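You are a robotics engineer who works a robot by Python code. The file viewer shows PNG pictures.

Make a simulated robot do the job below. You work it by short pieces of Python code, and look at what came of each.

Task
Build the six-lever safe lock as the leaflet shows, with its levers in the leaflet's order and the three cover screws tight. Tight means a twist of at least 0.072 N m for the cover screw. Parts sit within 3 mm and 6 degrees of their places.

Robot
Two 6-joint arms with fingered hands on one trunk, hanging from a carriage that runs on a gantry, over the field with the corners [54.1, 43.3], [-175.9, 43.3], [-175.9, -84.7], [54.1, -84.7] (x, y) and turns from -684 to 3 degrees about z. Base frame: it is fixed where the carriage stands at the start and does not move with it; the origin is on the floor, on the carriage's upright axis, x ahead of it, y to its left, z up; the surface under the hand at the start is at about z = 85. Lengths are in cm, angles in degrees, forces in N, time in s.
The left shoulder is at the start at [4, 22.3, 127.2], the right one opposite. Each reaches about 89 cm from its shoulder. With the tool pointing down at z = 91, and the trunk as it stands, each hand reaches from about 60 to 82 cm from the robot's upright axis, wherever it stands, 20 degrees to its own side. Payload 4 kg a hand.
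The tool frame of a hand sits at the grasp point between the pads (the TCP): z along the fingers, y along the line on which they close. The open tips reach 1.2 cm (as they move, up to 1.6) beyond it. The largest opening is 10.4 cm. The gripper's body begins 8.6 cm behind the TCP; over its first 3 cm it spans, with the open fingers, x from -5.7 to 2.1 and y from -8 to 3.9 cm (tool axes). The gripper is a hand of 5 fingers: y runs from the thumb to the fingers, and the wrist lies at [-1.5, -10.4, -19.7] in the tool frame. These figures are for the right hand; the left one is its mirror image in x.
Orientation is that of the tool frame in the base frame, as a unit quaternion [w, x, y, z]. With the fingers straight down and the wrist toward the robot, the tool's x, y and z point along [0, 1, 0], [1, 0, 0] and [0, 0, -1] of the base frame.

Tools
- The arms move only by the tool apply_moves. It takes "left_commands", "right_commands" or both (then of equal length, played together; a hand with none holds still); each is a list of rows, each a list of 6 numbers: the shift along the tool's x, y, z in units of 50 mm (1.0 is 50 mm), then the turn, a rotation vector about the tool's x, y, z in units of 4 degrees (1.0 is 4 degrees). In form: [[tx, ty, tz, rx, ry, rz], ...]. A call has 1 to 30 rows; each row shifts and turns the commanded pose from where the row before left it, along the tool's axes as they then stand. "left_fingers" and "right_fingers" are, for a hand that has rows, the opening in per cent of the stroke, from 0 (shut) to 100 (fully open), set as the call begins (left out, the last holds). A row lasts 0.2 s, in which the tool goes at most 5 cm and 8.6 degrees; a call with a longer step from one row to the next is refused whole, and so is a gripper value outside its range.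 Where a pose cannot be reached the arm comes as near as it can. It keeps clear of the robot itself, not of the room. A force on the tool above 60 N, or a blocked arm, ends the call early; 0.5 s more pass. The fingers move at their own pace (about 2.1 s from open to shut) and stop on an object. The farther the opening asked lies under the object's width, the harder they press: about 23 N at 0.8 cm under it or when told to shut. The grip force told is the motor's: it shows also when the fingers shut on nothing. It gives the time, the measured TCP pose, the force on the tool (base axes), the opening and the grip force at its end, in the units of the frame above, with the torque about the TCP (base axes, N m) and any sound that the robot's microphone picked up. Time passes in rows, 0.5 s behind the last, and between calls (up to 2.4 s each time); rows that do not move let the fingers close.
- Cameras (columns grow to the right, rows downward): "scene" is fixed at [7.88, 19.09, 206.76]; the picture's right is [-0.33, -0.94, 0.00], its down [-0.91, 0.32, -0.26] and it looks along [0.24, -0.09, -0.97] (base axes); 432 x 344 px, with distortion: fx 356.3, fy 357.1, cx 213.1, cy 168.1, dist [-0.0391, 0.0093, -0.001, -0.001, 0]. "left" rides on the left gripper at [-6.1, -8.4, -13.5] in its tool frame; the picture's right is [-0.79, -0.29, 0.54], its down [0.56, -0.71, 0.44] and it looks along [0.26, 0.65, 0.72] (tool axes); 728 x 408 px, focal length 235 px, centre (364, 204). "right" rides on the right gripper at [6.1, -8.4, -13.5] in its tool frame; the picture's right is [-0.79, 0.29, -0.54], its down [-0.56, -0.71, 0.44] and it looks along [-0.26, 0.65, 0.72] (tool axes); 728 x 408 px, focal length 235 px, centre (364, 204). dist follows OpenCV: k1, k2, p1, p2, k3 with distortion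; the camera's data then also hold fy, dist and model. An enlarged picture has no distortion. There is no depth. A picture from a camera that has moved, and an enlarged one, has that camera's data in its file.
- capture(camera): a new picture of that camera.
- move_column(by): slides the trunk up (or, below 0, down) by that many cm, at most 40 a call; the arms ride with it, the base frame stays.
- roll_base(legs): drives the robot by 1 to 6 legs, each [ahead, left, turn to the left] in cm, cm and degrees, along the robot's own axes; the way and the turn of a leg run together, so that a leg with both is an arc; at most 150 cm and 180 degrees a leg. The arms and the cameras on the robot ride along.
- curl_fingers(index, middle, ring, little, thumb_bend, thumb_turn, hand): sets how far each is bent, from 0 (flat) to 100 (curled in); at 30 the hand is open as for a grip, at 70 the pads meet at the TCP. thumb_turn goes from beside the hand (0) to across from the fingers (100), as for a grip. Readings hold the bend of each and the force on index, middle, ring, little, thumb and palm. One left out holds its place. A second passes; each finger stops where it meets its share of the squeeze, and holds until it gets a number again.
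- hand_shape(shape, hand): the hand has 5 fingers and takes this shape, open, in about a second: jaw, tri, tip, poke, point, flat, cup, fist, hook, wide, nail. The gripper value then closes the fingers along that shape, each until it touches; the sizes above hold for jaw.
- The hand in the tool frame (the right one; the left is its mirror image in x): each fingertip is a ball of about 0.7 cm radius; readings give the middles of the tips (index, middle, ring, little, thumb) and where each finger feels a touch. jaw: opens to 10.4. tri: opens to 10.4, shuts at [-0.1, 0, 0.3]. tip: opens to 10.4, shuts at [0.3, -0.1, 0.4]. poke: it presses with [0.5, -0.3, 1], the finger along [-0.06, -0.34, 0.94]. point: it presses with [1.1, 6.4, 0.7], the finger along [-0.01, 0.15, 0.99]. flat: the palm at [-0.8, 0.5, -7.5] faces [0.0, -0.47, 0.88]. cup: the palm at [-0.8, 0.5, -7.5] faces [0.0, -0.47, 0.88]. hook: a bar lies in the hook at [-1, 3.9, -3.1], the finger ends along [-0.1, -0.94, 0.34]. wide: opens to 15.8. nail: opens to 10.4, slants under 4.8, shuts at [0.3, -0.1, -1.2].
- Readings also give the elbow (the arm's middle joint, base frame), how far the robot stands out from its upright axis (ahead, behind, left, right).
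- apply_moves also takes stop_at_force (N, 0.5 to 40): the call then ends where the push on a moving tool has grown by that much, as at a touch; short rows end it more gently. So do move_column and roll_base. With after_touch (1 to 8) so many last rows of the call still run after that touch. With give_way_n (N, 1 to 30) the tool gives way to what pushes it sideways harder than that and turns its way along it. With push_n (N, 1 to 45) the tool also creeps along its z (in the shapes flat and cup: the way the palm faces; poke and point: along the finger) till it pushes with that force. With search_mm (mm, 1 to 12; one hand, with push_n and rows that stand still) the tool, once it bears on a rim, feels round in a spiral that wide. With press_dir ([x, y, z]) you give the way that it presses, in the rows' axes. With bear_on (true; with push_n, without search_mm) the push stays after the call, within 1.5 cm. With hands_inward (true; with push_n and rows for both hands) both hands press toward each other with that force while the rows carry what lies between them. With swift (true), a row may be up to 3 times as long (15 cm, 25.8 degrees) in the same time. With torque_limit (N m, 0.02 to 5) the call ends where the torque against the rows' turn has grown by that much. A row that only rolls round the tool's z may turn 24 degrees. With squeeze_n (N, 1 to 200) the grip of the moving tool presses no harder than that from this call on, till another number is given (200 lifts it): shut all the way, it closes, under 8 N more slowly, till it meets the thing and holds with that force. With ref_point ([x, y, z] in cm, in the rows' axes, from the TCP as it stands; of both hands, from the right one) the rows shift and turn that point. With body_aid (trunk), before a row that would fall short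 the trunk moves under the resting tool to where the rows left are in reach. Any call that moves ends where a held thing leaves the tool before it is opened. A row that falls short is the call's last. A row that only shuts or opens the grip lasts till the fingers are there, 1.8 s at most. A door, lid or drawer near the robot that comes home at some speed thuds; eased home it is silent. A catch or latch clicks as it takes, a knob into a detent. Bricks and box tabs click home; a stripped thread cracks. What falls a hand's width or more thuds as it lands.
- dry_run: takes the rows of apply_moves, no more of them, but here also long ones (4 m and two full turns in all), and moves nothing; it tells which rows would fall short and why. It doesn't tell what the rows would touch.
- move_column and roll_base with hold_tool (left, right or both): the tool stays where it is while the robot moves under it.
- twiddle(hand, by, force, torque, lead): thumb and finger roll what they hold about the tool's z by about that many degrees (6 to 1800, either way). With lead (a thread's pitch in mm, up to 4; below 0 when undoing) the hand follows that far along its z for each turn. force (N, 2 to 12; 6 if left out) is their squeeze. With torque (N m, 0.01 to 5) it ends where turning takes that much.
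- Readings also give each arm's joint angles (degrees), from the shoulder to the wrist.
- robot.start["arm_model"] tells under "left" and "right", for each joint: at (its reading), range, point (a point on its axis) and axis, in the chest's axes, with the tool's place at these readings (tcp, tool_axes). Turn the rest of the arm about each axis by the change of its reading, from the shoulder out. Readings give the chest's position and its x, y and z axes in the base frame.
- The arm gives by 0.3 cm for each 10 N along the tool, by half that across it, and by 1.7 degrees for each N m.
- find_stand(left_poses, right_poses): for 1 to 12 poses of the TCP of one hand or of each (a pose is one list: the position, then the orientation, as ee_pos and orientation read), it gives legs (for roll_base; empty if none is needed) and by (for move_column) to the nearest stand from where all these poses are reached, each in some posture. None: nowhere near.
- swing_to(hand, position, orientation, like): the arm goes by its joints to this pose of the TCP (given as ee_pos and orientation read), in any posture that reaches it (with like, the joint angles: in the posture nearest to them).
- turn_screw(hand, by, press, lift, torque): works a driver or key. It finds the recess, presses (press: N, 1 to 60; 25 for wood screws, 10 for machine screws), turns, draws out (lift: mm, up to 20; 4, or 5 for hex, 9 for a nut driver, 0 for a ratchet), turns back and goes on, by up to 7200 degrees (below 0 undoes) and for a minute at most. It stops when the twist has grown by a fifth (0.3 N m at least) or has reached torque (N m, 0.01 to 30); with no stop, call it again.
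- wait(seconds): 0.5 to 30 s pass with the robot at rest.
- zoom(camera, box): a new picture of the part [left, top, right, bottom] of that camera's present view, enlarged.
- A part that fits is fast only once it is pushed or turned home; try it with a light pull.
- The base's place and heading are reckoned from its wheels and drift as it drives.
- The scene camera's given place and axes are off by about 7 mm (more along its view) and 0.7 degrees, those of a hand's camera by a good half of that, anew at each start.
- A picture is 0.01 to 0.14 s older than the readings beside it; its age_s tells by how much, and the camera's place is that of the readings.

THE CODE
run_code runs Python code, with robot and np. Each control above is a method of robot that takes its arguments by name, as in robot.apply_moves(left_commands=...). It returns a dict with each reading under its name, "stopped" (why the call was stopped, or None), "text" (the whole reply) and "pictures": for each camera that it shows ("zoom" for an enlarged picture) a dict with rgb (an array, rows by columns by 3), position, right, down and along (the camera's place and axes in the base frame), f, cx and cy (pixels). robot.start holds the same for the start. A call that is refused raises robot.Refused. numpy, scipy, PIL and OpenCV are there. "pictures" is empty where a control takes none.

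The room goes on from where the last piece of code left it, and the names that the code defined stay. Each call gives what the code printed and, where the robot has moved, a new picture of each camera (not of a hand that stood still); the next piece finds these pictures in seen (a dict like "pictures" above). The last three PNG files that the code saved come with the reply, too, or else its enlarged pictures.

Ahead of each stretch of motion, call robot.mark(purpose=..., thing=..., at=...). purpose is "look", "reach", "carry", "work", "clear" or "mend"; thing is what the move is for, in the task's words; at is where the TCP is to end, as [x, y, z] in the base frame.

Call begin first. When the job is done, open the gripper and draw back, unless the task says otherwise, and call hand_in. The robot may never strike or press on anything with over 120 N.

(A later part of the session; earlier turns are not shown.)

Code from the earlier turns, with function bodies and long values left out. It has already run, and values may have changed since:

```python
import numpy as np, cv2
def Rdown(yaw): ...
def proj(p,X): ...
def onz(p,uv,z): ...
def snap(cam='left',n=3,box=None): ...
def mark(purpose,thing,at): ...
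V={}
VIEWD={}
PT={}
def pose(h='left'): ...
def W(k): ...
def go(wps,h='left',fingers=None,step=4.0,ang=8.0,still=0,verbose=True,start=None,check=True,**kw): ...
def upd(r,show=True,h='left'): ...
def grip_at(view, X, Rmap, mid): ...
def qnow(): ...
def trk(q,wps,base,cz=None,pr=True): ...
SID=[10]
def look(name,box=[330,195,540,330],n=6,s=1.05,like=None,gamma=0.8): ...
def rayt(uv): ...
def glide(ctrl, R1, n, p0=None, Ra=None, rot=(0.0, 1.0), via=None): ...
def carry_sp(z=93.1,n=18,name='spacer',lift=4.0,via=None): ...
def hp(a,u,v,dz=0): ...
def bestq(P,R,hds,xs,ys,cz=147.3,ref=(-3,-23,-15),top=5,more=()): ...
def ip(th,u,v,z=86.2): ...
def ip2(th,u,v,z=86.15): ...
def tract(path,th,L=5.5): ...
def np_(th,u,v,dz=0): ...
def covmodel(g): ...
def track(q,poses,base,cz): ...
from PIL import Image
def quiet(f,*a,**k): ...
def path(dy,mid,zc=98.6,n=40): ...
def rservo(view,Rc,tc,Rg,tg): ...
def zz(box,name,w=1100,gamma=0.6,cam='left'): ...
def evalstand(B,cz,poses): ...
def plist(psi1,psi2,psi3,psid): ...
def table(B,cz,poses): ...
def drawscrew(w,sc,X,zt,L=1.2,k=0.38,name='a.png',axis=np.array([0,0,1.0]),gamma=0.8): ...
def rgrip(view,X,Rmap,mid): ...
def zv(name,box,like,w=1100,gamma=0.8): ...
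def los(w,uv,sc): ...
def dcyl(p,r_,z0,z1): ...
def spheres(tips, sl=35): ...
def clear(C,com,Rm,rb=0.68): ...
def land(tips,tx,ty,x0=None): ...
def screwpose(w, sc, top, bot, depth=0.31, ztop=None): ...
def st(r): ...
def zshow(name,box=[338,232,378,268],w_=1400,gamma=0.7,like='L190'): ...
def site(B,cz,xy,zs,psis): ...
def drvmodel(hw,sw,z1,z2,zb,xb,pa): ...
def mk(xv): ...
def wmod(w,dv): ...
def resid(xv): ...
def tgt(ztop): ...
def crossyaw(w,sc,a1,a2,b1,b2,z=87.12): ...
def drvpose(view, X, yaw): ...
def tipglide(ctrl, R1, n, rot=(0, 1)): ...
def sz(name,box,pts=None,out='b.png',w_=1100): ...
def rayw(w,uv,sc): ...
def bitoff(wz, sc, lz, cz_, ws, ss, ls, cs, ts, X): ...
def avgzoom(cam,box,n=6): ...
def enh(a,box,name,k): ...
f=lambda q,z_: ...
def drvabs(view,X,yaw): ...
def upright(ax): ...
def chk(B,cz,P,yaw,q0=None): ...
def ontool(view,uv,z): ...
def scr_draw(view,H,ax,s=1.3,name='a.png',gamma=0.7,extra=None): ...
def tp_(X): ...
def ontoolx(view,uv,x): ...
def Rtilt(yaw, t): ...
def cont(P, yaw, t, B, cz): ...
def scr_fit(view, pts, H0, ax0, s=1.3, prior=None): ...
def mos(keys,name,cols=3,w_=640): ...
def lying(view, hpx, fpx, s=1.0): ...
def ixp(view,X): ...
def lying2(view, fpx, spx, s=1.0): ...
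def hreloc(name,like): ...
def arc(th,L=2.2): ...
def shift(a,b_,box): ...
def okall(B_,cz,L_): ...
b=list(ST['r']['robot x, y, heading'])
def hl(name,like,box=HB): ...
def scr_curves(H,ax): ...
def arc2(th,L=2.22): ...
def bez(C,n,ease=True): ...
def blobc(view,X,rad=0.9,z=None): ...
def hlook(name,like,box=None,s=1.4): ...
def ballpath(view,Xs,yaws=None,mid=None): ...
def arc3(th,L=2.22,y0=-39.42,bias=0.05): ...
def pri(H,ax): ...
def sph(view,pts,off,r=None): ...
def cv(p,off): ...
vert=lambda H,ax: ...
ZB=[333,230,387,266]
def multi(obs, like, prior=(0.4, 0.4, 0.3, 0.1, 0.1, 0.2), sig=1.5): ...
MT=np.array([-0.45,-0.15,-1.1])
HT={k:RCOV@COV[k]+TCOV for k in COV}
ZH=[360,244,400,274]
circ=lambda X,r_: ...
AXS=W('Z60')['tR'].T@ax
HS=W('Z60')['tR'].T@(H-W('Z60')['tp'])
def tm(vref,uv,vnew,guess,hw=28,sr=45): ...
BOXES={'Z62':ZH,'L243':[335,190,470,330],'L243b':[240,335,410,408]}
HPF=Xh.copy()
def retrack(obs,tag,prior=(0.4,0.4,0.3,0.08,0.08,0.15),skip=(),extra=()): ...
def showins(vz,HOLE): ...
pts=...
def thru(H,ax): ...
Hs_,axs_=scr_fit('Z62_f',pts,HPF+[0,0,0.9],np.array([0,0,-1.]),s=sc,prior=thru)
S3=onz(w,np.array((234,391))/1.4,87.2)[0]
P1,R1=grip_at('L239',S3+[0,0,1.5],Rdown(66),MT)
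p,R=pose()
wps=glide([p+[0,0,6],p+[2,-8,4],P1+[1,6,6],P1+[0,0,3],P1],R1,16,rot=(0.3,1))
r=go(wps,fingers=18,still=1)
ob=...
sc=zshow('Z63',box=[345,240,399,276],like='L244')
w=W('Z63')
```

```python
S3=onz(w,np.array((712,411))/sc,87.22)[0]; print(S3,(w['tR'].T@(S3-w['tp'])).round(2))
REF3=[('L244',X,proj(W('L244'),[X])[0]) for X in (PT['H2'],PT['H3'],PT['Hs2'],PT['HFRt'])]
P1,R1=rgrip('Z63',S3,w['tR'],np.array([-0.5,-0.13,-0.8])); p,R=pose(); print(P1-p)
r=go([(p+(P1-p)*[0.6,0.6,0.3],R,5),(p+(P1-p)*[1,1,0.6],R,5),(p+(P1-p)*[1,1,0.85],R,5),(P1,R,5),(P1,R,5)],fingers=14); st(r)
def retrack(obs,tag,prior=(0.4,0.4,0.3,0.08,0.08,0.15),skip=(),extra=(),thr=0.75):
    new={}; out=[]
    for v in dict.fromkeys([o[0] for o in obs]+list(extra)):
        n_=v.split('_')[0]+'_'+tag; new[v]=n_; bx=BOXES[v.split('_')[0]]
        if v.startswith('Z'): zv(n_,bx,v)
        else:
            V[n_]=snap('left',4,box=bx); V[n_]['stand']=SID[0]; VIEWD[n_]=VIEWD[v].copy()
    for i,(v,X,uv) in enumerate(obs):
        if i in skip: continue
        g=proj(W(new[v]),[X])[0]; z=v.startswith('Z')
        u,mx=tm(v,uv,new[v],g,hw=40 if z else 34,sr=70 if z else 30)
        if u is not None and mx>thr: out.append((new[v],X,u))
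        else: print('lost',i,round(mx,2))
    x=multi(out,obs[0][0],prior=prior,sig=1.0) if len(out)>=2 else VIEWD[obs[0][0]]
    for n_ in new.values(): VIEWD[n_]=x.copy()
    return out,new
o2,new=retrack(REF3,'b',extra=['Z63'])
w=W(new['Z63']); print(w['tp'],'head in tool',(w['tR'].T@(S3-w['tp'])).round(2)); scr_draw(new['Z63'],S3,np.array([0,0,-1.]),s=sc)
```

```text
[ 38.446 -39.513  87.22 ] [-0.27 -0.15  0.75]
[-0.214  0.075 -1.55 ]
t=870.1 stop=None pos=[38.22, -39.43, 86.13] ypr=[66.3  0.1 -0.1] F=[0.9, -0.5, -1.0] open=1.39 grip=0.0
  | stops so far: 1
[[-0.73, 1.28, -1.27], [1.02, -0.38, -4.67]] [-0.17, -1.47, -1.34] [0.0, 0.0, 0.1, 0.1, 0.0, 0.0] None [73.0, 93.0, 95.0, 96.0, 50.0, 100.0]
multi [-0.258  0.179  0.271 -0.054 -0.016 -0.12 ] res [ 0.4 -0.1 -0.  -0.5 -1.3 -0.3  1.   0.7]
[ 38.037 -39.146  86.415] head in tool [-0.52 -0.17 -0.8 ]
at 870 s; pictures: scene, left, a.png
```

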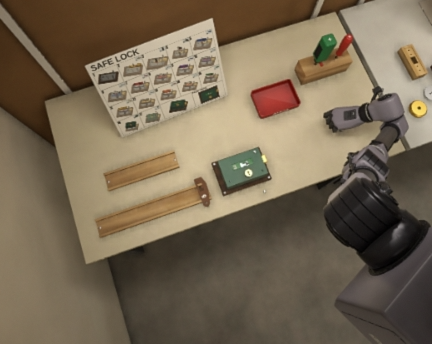

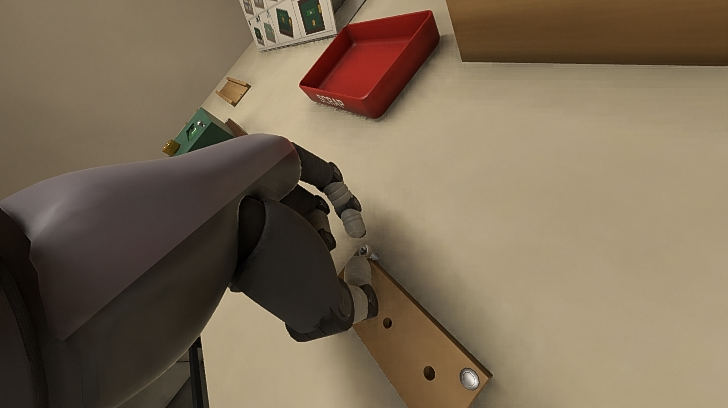

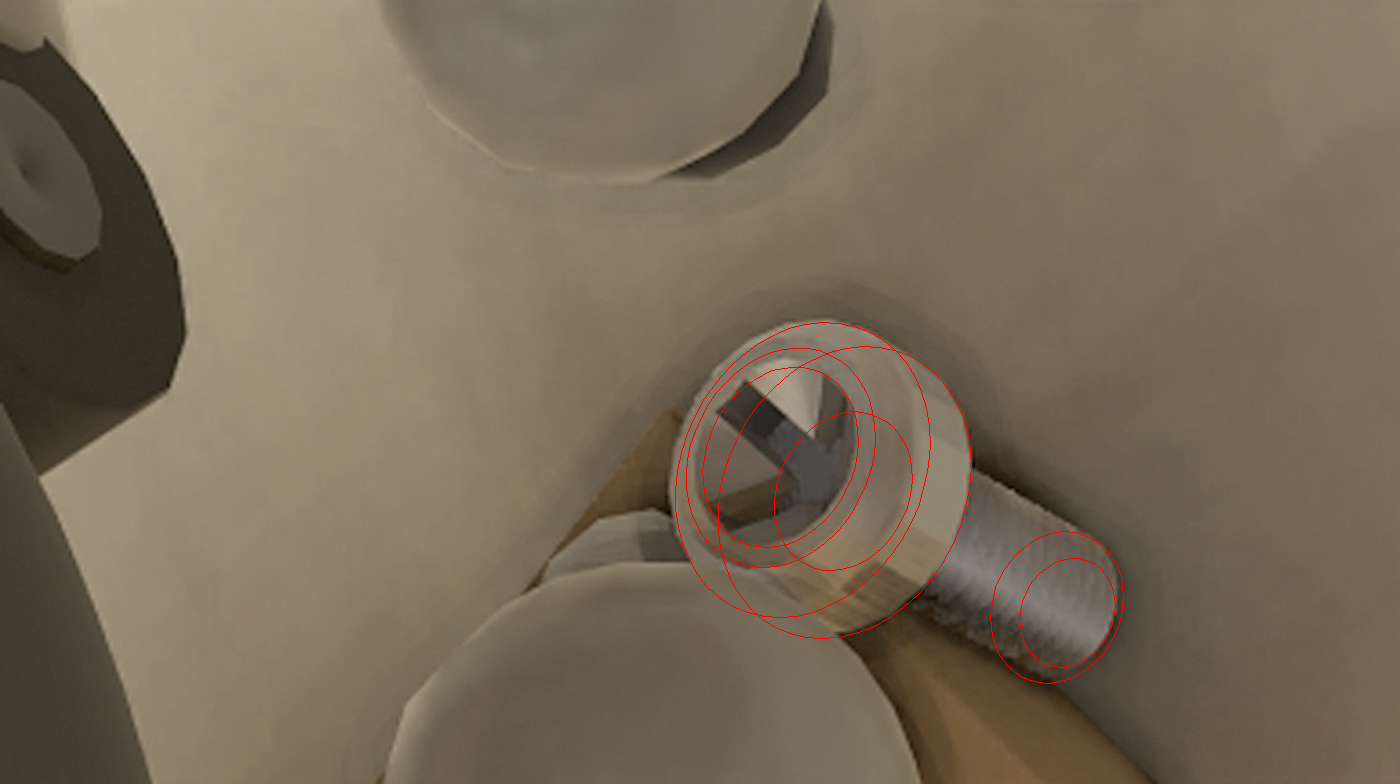

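```python
P1,R1=rgrip(new['Z63'],S3,w['tR'],np.array([-0.5,-0.14,-1.1])); p,R=pose(); print(P1-p)
r=go([((p+P1)/2,R,5),(P1,R,5),(P1,R,5)],fingers=9); st(r)
o2,new=retrack(REF3,'c',extra=['Z63'])
w=W(new['Z63']); print(w['tp'],'head in tool',(w['tR'].T@(S3-w['tp'])).round(2)); scr_draw(new['Z63'],S3,np.array([0,0,-1.]),s=sc)
```

```text
[ 0.009 -0.039 -0.296]
t=871.2 stop=None pos=[38.18, -39.37, 85.86] ypr=[66.3  0.1 -0. ] F=[0.4, 0.0, 0.0] open=0.86 grip=0.1
  | left_touch: [-, -, -, -, [-0.58, -0.79, -0.53]]
  | stops so far: 1
[[-0.73, 1.11, -1.2], [1.02, -0.38, -4.67]] [0.1, -1.19, -1.27] [0.1, 0.0, 0.0, 0.0, 0.3, 0.1] [None, None, None, None, [-0.58, -0.79, -0.53]] [74.0, 93.0, 95.0, 96.0, 50.0, 100.0]
multi [-0.199  0.143  0.209 -0.054 -0.017 -0.173] res [ 0.4 -0.3  0.  -0.9 -0.9  0.6  0.5  0.5]
[ 38.053 -39.178  86.08 ] head in tool [-0.5  -0.15 -1.14]
at 871 s; pictures: scene, left, a.png
```

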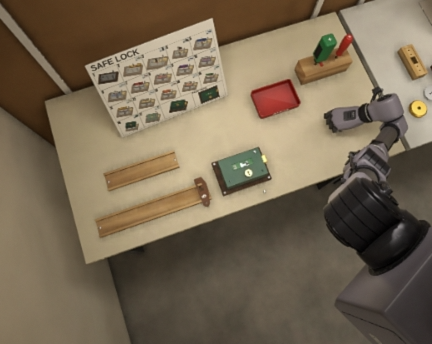

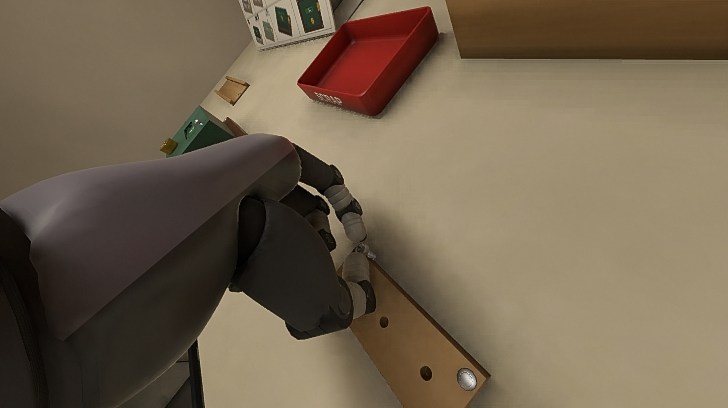

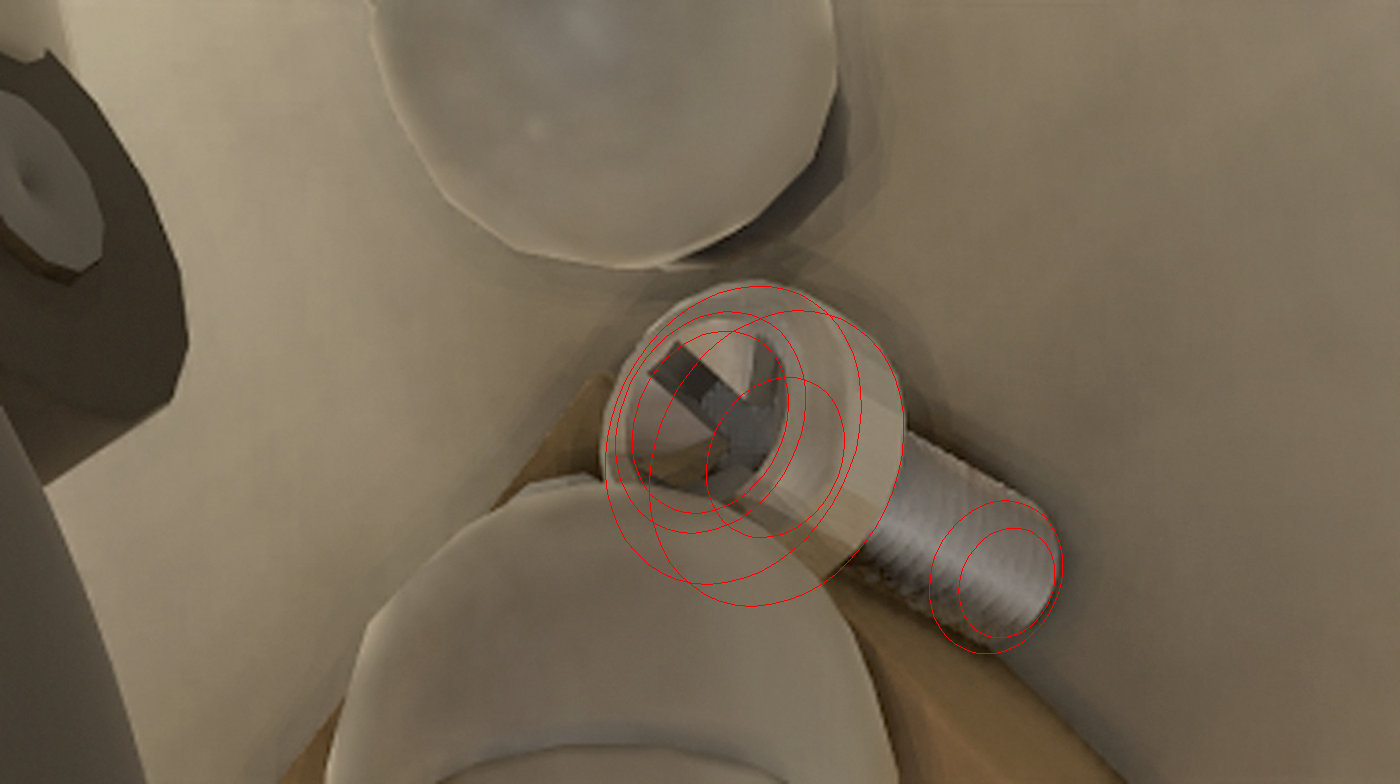

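```python
r=upd(robot.apply_moves(left_commands=[[0]*6]*3,left_fingers=0,squeeze_n=1.5)); st(r)
sc=zshow('Z64',box=ZB,like=new['Z63'])
```

```text
t=872.1 stop=None pos=[38.19, -39.36, 85.87] ypr=[66.3  0.1 -0. ] F=[0.03, -0.16, 1.19] open=0.52 grip=1.1
  | left_touch: [[-0.51, 0.3, -0.92], -, -, -, [-0.29, -0.5, -0.93]]
  | stops so far: 1
[[-0.67, 0.73, -1.22], [1.07, -0.39, -4.95]] [-0.05, -0.96, -1.37] [1.6, 0.0, 0.0, 0.0, 1.6, 0.0] [[-0.51, 0.3, -0.92], None, None, None, [-0.29, -0.5, -0.93]] [75.0, 94.0, 96.0, 98.0, 52.0, 100.0]
at 872 s; pictures: scene, left, a.png
```

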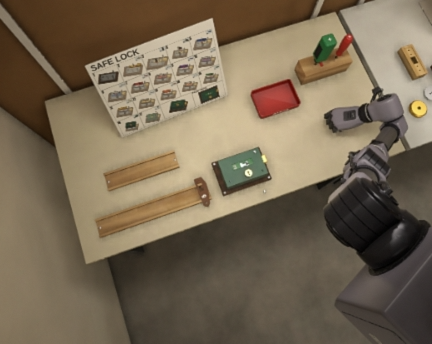

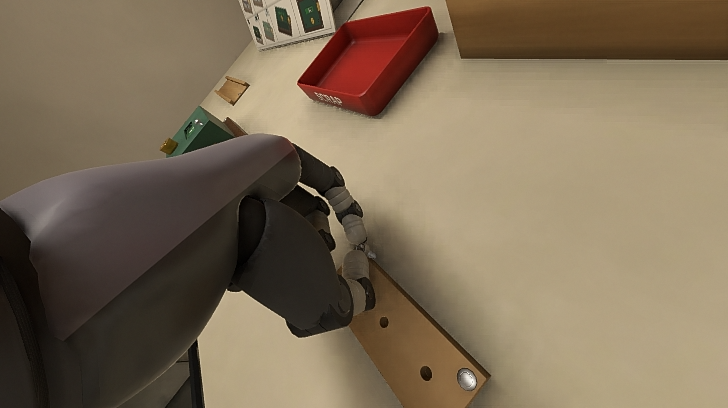

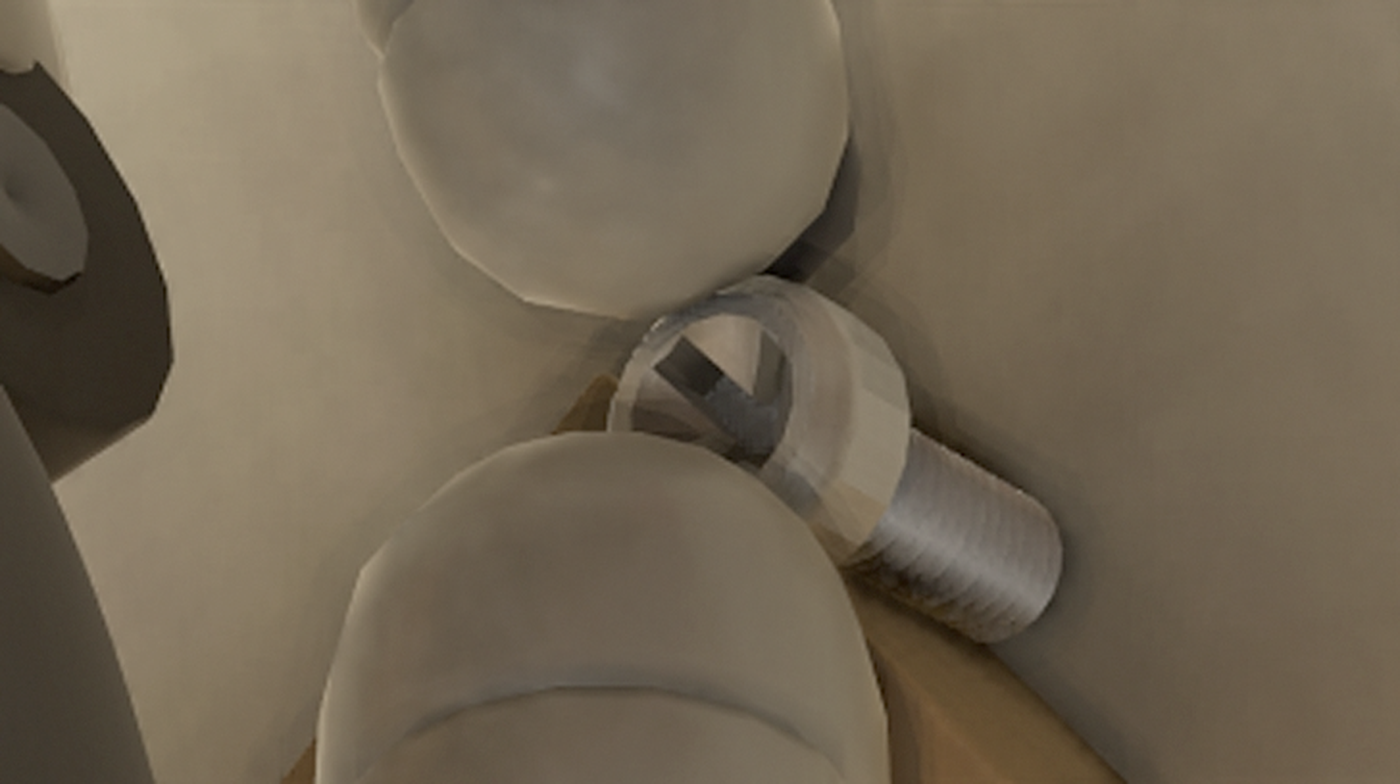

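```python
p,R=pose()
mark('carry','cover screw',[29.5,-6.0,93.5])
r=go([(p+[x,0,z],R,5) for x,z in ((0,0.07),(0,0.15),(0.03,0.27),(0.12,0.5),(0.3,1.0),(0.5,1.8))]); st(r)
sc=zshow('Z65',box=ZB,like='Z64')
w=W('Z65'); scr_draw('Z65',w['tp']+w['tR']@HS,w['tR']@AXS,s=sc)
```

```text
t=873.8 stop=None pos=[38.65, -39.44, 87.6] ypr=[66.3  0.1 -0. ] F=[0.1, -0.6, 0.1] open=0.32 grip=1.9
  | left_touch: [[-0.5, 0.31, -0.58], -, -, -, [-0.31, -0.55, -0.66]]
  | stops so far: 1
[[-0.67, 0.73, -1.22], [0.99, -0.39, -4.99]] [-0.04, -1.05, -1.28] [1.4, 0.0, 0.1, 0.1, 1.4, 0.0] [[-0.5, 0.31, -0.58], None, None, None, [-0.31, -0.55, -0.66]] [75.0, 95.0, 96.0, 98.0, 53.0, 100.0]
at 874 s; pictures: scene, left, a.png
```

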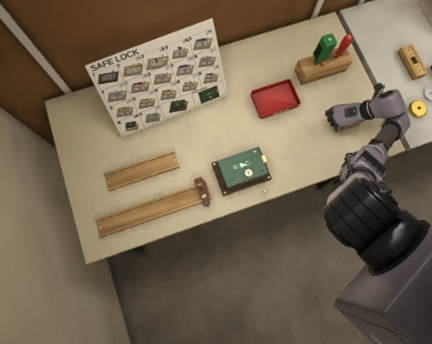

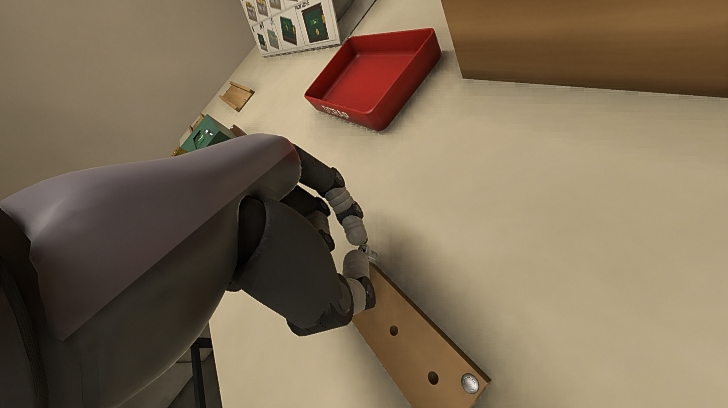

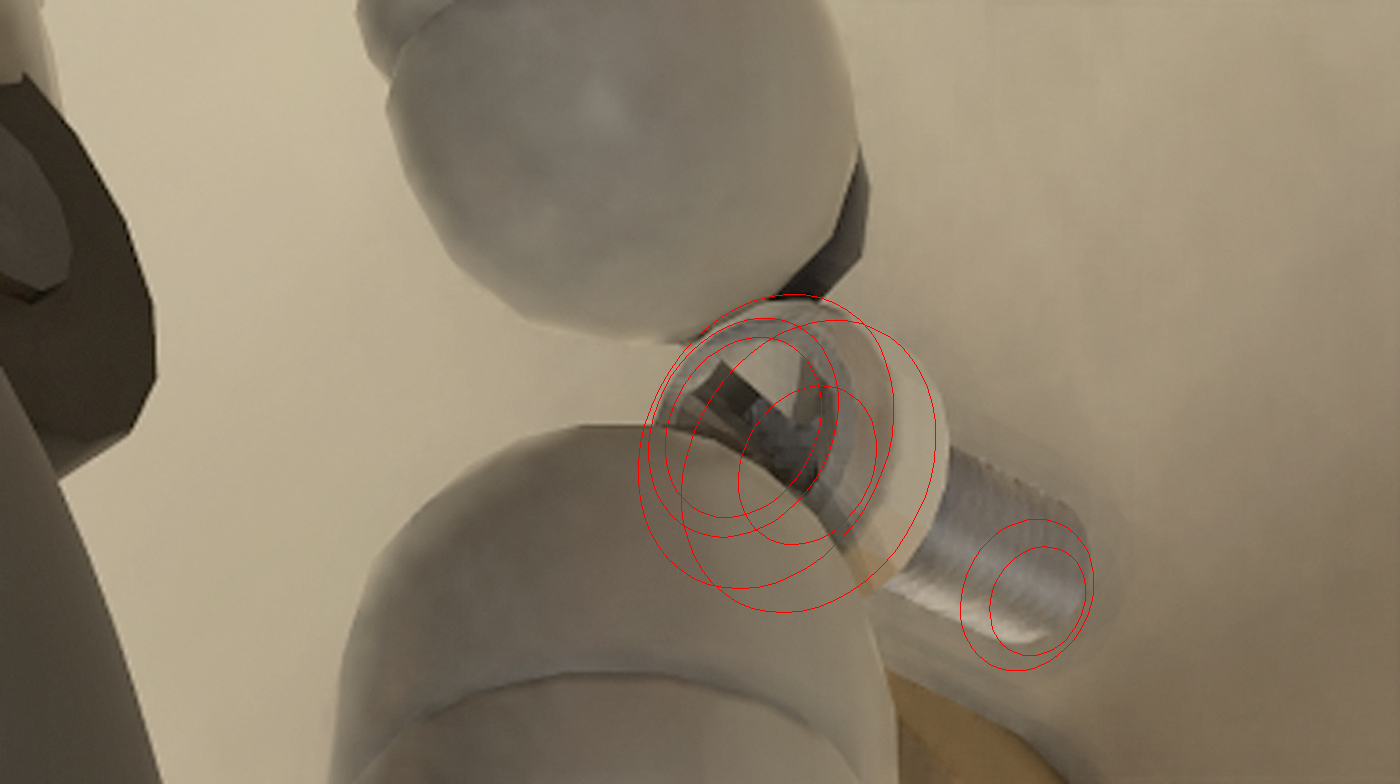

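```python
pts={0:[(692,393),(722,361),(770,340),(808,357),(830,395),(820,470)],2:[(657,420),(682,360),(730,318),(795,300)],3:[(949,430),(944,487),(912,555),(872,595),(917,358)],5:[(1086,540),(1084,590),(1055,632),(1020,645)],'sh':[(955,448),(1060,505),(890,588),(980,635)]}
w=W('Z65')
for y_ in (-0.18,):
    pr=lambda H,ax:[((w['tR'].T@(H-w['tp']))[1]-y_)*500]
    H,ax=scr_fit('Z65',pts,w['tp']+w['tR']@np.array([-0.45,y_,-1.0]),w['tR'][:,2],s=sc,prior=pr)
    FT=w['tR'].T@(H+1.75*ax-w['tp']); HS=w['tR'].T@(H-w['tp']); AXS=w['tR'].T@ax; print('foot',FT.round(2))
scr_draw('Z65',H,ax,s=sc)
P1,R1=grip_at('Z62_f',HT['PN']+[0,0,0.8],Rdown(25),FT); p,R=pose(); print(p,P1)
wps=glide([p+[0,3,2.0],np.array([34,-24,91.5]),P1+[0.5,-7,3],P1+[0,0,1.2],P1],R1,16,rot=(0,0.75))
for P,R_,_ in wps: print((P+R_@FT).round(1),end=' ')
trk(qnow(),wps,b)
```

```text
rms 1.2 in tool [-0.56 -0.18 -0.99] [0.02 0.05 1.  ]
foot [-0.53 -0.09  0.76]
[ 38.692 -39.354  87.697] [29.147 -6.088 93.629]
[ 39.1 -39.2  87.2] [ 38.9 -38.4  87.6] [ 38.5 -36.9  88.1] [ 37.8 -34.6  88.8] [ 36.8 -31.6  89.7] [ 35.6 -28.   90.6] [ 34.2 -24.1  91.6] [ 32.9 -20.1  92.5] [ 31.7 -16.4  93.3] [ 30.7 -13.1  93.7] [ 30.  -10.6  93.9] [29.6 -8.7 93.8] [29.4 -7.5 93.5] [29.3 -6.9 93.3] [29.3 -6.6 93. ] [29.3 -6.6 92.9] q [-48.  16. 120. -27. -79. 108.] margin 16 J2min 1 err 0.00 ymax 17 maxstep 10
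at 874 s; pictures: a.png
```

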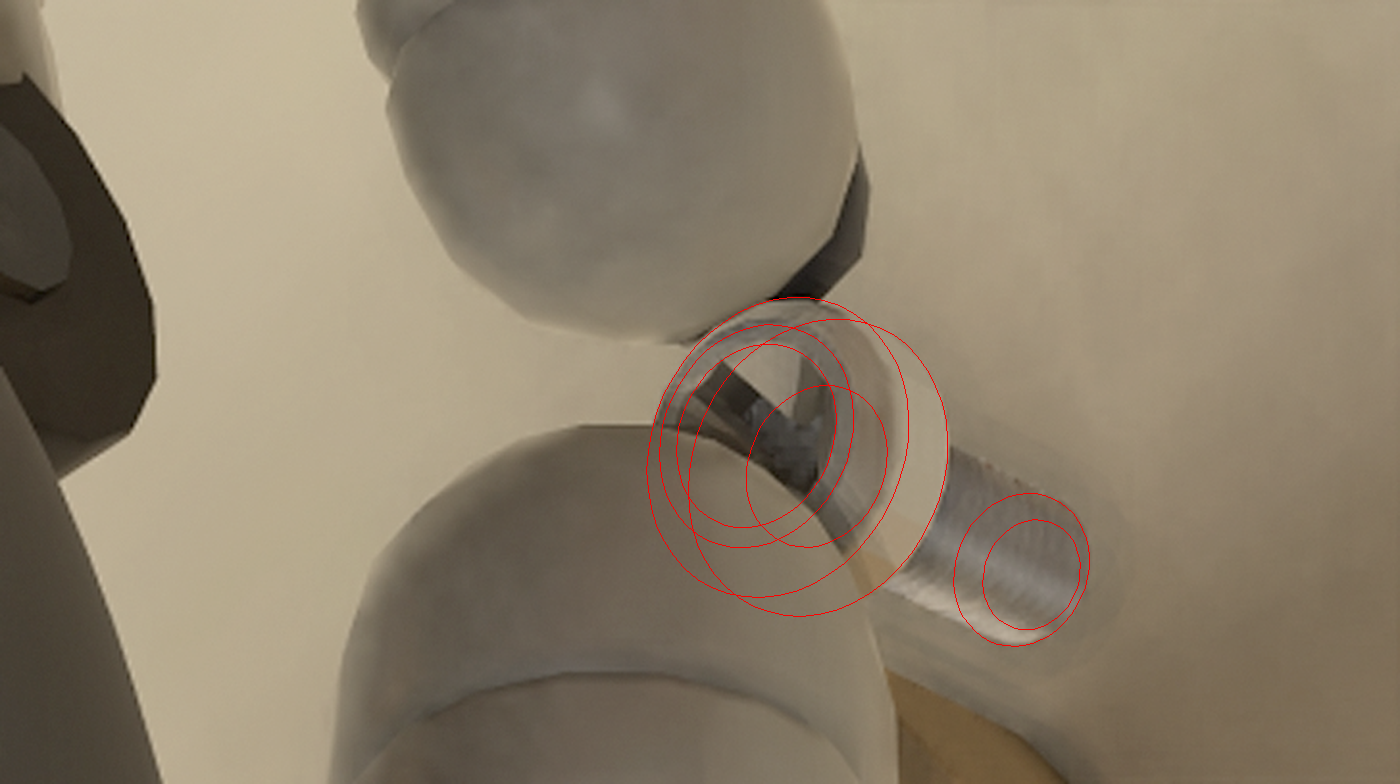

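```python
Pm=np.array([31.8,-18.5,89.6])
wps=glide([p+[0,3,0.6],Pm+[1.5,-4,-1.2],Pm],R1,12)
trk(qnow(),wps,b)
r=go(wps); st(r)
sc=zshow('Z66',box=ZB,like='Z62_f')
w=W('Z66'); scr_draw('Z66',w['tp']+w['tR']@HS,w['tR']@AXS,s=sc)
```

```text
q [-24.   5. 103. -33. -82.  98.] margin 20 J2min 1 err 0.00 ymax 4 maxstep 9
t=876.7 stop=None pos=[31.78, -18.65, 89.62] ypr=[25.2 -0.5  0.1] F=[0.2, -0.4, 0.6] open=0.4 grip=1.5
  | left_touch: [[-0.52, 0.31, -0.59], -, -, -, [-0.44, -0.63, -0.61]]
  | stops so far: 1
[[-0.67, 0.73, -1.22], [0.99, -0.39, -4.99]] [-0.03, -1.02, -1.24] [1.0, 0.1, 0.0, 0.0, 1.0, 0.0] [[-0.52, 0.31, -0.59], None, None, None, [-0.44, -0.63, -0.61]] [75.0, 95.0, 96.0, 98.0, 52.0, 100.0]
at 877 s; pictures: scene, left, a.png
```

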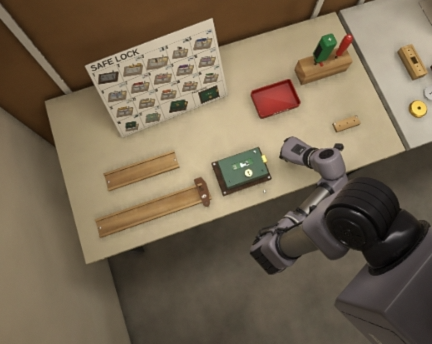

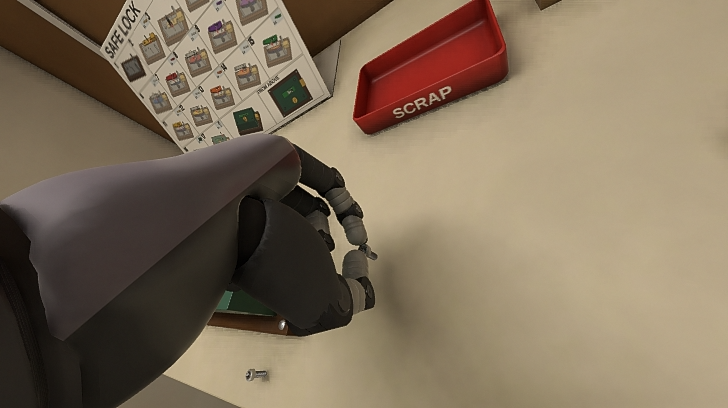

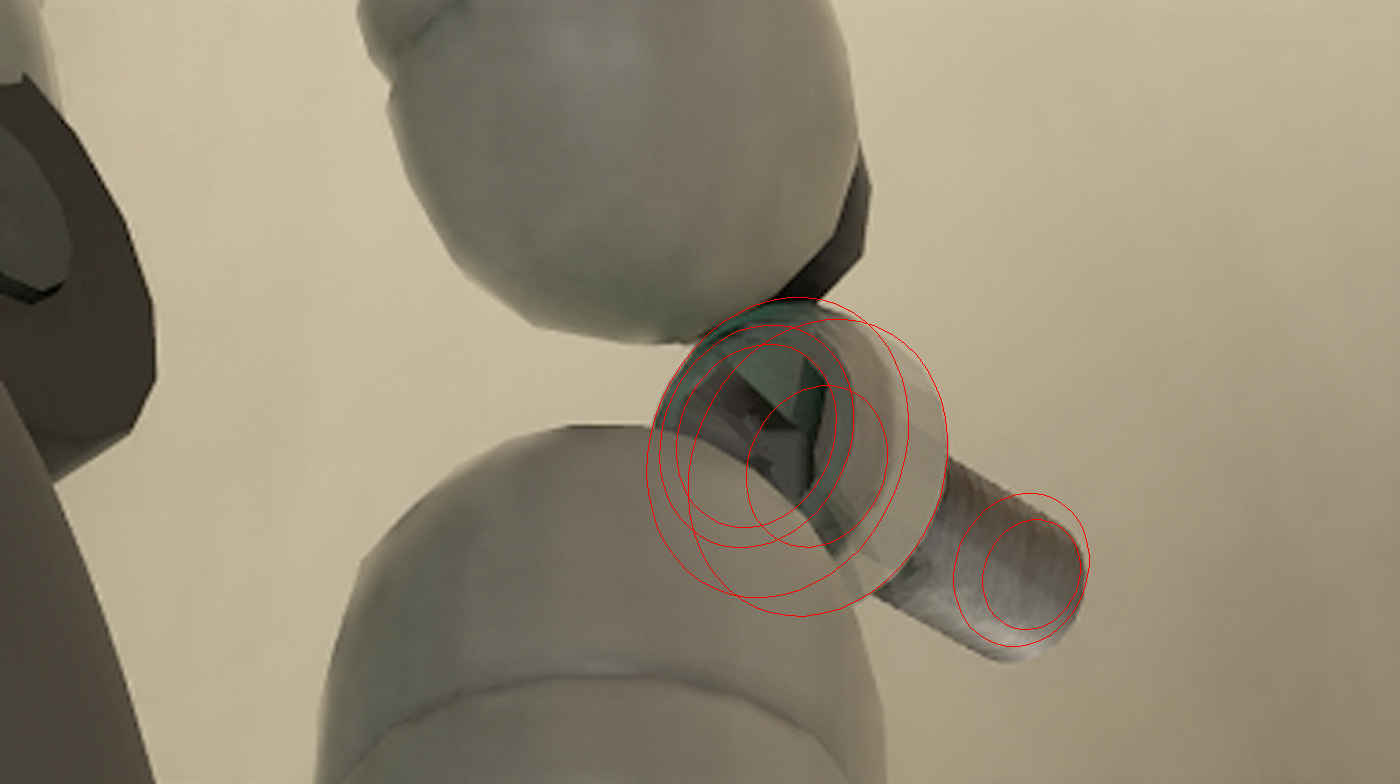

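```python
look('L245',box=[215,300,325,400],n=4,s=1.4,like='Z62_f',gamma=0.7); Image.open('a.png').save('c.png')
FT=np.array([-0.5,-0.13,0.76])
P1,R1=grip_at('Z62_f',HT['PN']+[0,0,0.8],Rdown(25),FT); p,R=pose()
wps=glide([p+[-0.5,1,6],P1+[0.5,-4,2.6],P1+[0,0,1.0],P1],R1,9)
for P,R_,_ in wps: print((P+R_@FT).round(1),end=' ')
trk(qnow(),wps,b)
mark('carry','cover screw',P1)
r=go(wps,still=1); st(r)
BOXES['L246']=[335,130,470,330]
look('L246',box=BOXES['L246'],n=4,s=1.2,like='Z62_f',gamma=0.6)
w=W('L246'); print({k:(proj(w,[HT[k]])[0]*1.2).round(0).tolist() for k in ('PF','PN','kFR','kNR','bNR','bFR')},{k:(proj(w,[PT[k]])[0]*1.2).round(0).tolist() for k in ('wFR','wNR')})
Image.open('a.png').save('b.png')
BOXES['Z67']=ZH
sc=zshow('Z67',box=ZH,like='Z62_f')
```

```text
[ 31.9 -18.7  90.1] [ 31.6 -17.7  91.8] [ 31.1 -15.7  93.3] [ 30.5 -13.1  94.2] [ 30.  -10.4  94.4] [29.6 -8.3 94. ] [29.4 -7.1 93.5] [29.3 -6.7 93.1] [29.3 -6.6 92.9] q [-48.  16. 120. -26. -79. 108.] margin 18 J2min 6 err 0.00 ymax 17 maxstep 5
t=878.9 stop=None pos=[28.89, -6.25, 93.53] ypr=[25.6 -0.4 -0.2] F=[0.6, 0.2, 0.5] open=0.4 grip=1.7
  | left_touch: [[-0.52, 0.27, -0.56], -, -, -, [-0.36, -0.65, -0.59]]
  | stops so far: 1
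[[-0.67, 0.73, -1.22], [0.99, -0.39, -4.99]] [-0.03, -1.02, -1.24] [1.0, 0.1, 0.1, 0.0, 0.9, 0.1] [[-0.52, 0.27, -0.56], None, None, None, [-0.36, -0.65, -0.59]] [75.0, 95.0, 96.0, 98.0, 52.0, 100.0]
{'PF': [225.0, 245.0], 'PN': [213.0, 609.0], 'kFR': [309.0, 166.0], 'kNR': [301.0, 704.0], 'bNR': [420.0, 764.0], 'bFR': [405.0, 293.0]} {'wFR': [444.0, 257.0], 'wNR': [473.0, 806.0]}
at 879 s; pictures: scene, left, c.png, b.png, a.png
```

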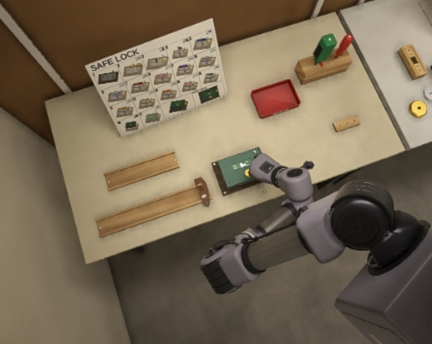

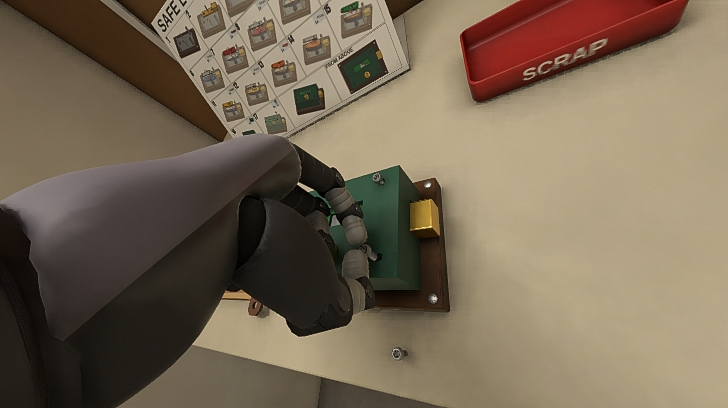

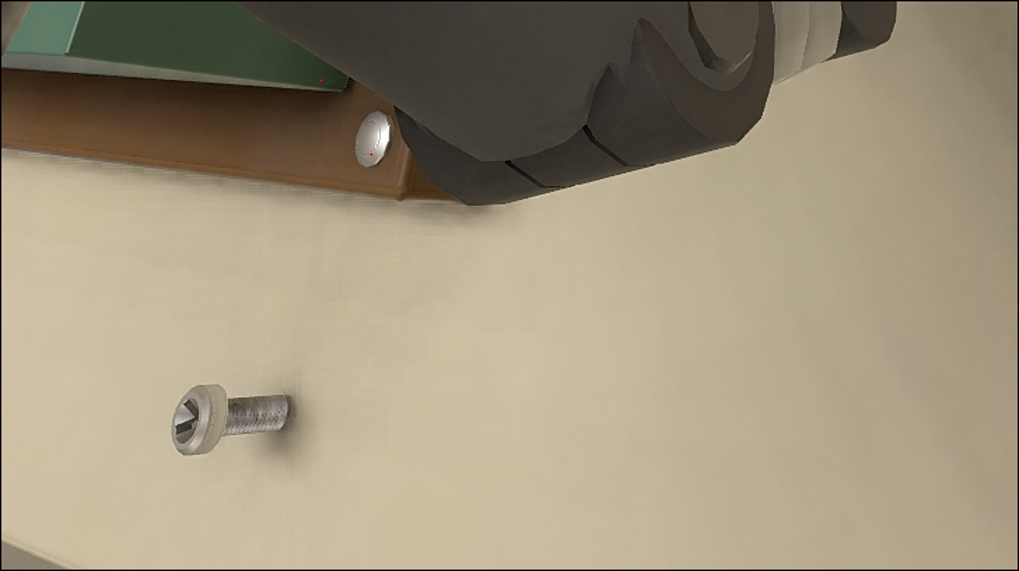

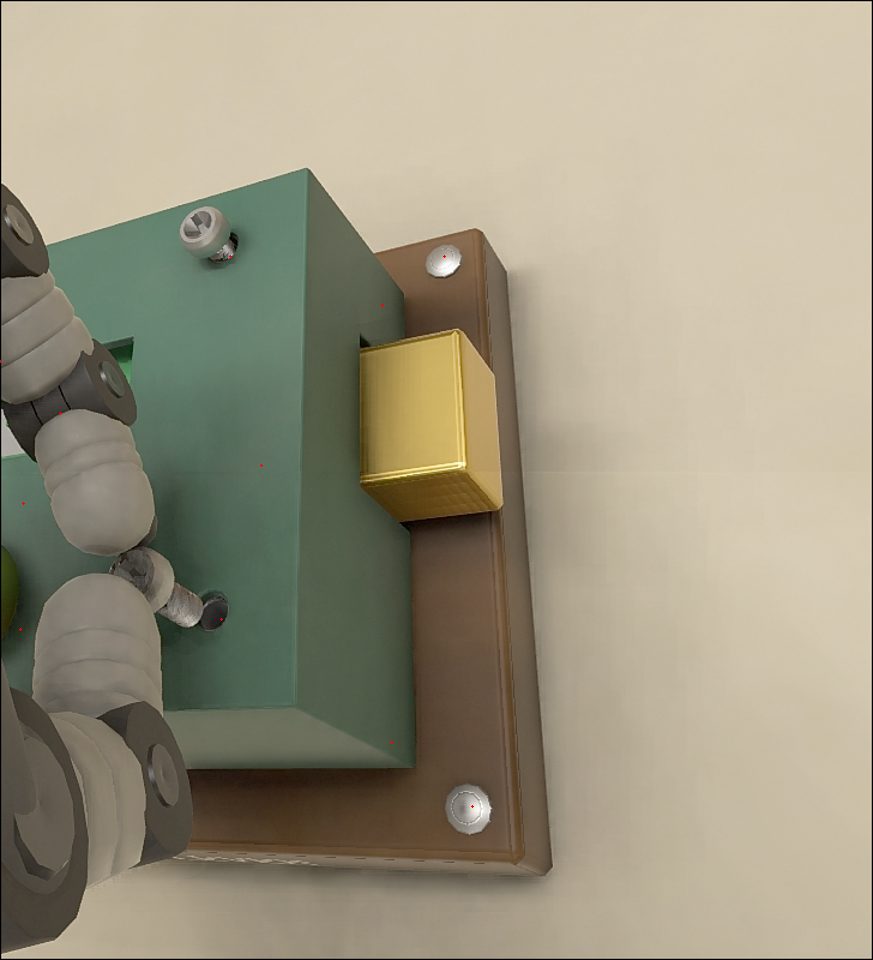

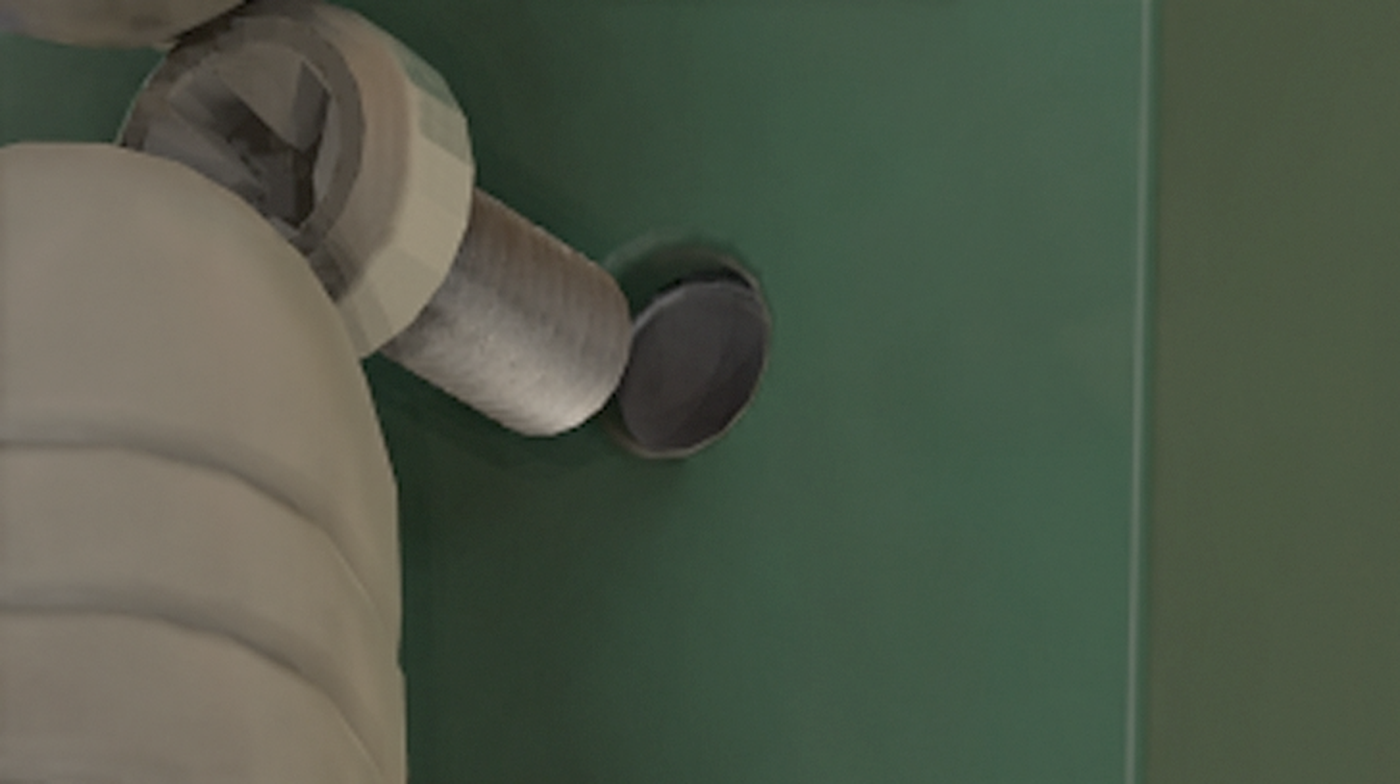

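```python
ob=[('Z67',HT['PN'],np.array((674,346))/sc)]+[('L246',X,np.array(v)/1.2) for X,v in ((HT['kFR'],(308,168)),(HT['kNR'],(296,707)),(HT['bNR'],(416,768)),(PT['wFR'],(443,261)),(PT['wNR'],(468,809)),(HT['PF'],(221,246)))]
multi(ob,'Z62_f',prior=(0.5,0.5,0.15,0.2,0.2,0.5),sig=1.5)
w=W('Z67'); HPN=onz(w,np.array((674,346))/sc,HT['PN'][2])[0]; print(HPN)
pts={0:[(168,97),(200,70),(260,42),(305,62),(330,105),(318,190)],2:[(122,140),(150,75),(200,25)],3:[(473,165),(465,230),(420,315),(362,358),(440,72)],5:[(630,315),(625,365),(590,418),(545,436)],'sh':[(478,188),(600,265),(385,352),(500,422)]}
pr=lambda H,ax:[((w['tR'].T@(H-w['tp']))[1]+0.18)*500]
H,ax=scr_fit('Z67',pts,w['tp']+w['tR']@HS,w['tR']@AXS,s=sc,prior=pr)
FT=w['tR'].T@(H+1.75*ax-w['tp']); HS=w['tR'].T@(H-w['tp']); AXS=w['tR'].T@ax
showins('Z67',HPN)
REF=[('L246',X,proj(W('L246'),[X])[0]) for X in (HT['kFR'],HT['kNR'],HT['bNR'],PT['wFR'],PT['wNR'],HT['PF']+[0,0,0.5],PT['bdFRb'])]
```

```text
multi [ 0.198  0.111  0.03  -0.235  0.414 -0.147] res [-1.8  0.8 -0.4  0.5  0.2 -0.3  0.1 -1.  -0.5 -1.6  0.8  0.4  1.8  1. ]
[29.478 -6.436 92.191]
rms 1.5 in tool [-0.56 -0.18 -1.  ] [0.05 0.02 1.  ]
hole in tool [-0.503  0.077  1.451] foot [-0.468 -0.144  0.745] foot-hole (map) [-0.215 -0.06   0.707]
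at 879 s; pictures: a.png
```

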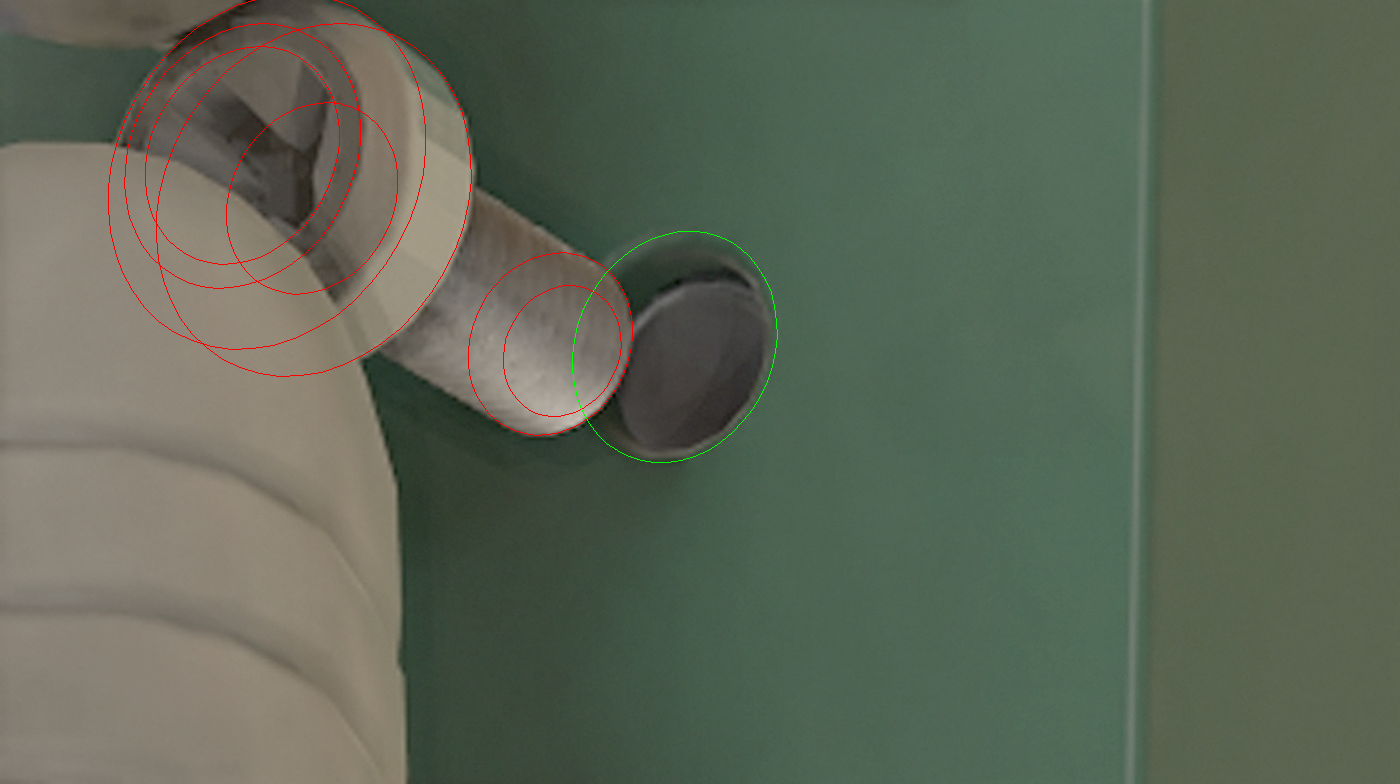

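```python
p,R=pose(); d=np.array([0.2,0.06,-0.48])
r=go([(p+d*[0.8,0.8,0.4],R,5),(p+d,R,5),(p+d,R,5)]); st(r)
o2,new=retrack(REF,'b',extra=['Z67'])
showins(new['Z67'],HPN)
```

```text
t=879.7 stop=None pos=[29.21, -6.06, 92.94] ypr=[25.6 -0.4 -0.2] F=[0.1, -0.4, -0.2] open=0.4 grip=1.4
  | left_touch: [[-0.43, 0.33, -0.57], -, -, -, [-0.4, -0.52, -0.59]]
  | stops so far: 1
[[-0.67, 0.73, -1.22], [0.99, -0.39, -4.99]] [-0.03, -1.02, -1.24] [1.0, 0.0, 0.0, 0.0, 1.0, 0.0] [[-0.43, 0.33, -0.57], None, None, None, [-0.4, -0.52, -0.59]] [75.0, 95.0, 96.0, 98.0, 52.0, 100.0]
multi [ 0.122  0.217  0.07  -0.224  0.431 -0.203] res [-0.2 -0.4  0.4  0.2 -0.7 -0.3 -0.2 -0.3  0.1  0.   0.  -0.1  0.7  1. ]
hole in tool [-0.511 -0.171  0.819] foot [-0.468 -0.144  0.745] foot-hole (map) [0.006 0.051 0.074]
at 880 s; pictures: scene, left, a.png
```

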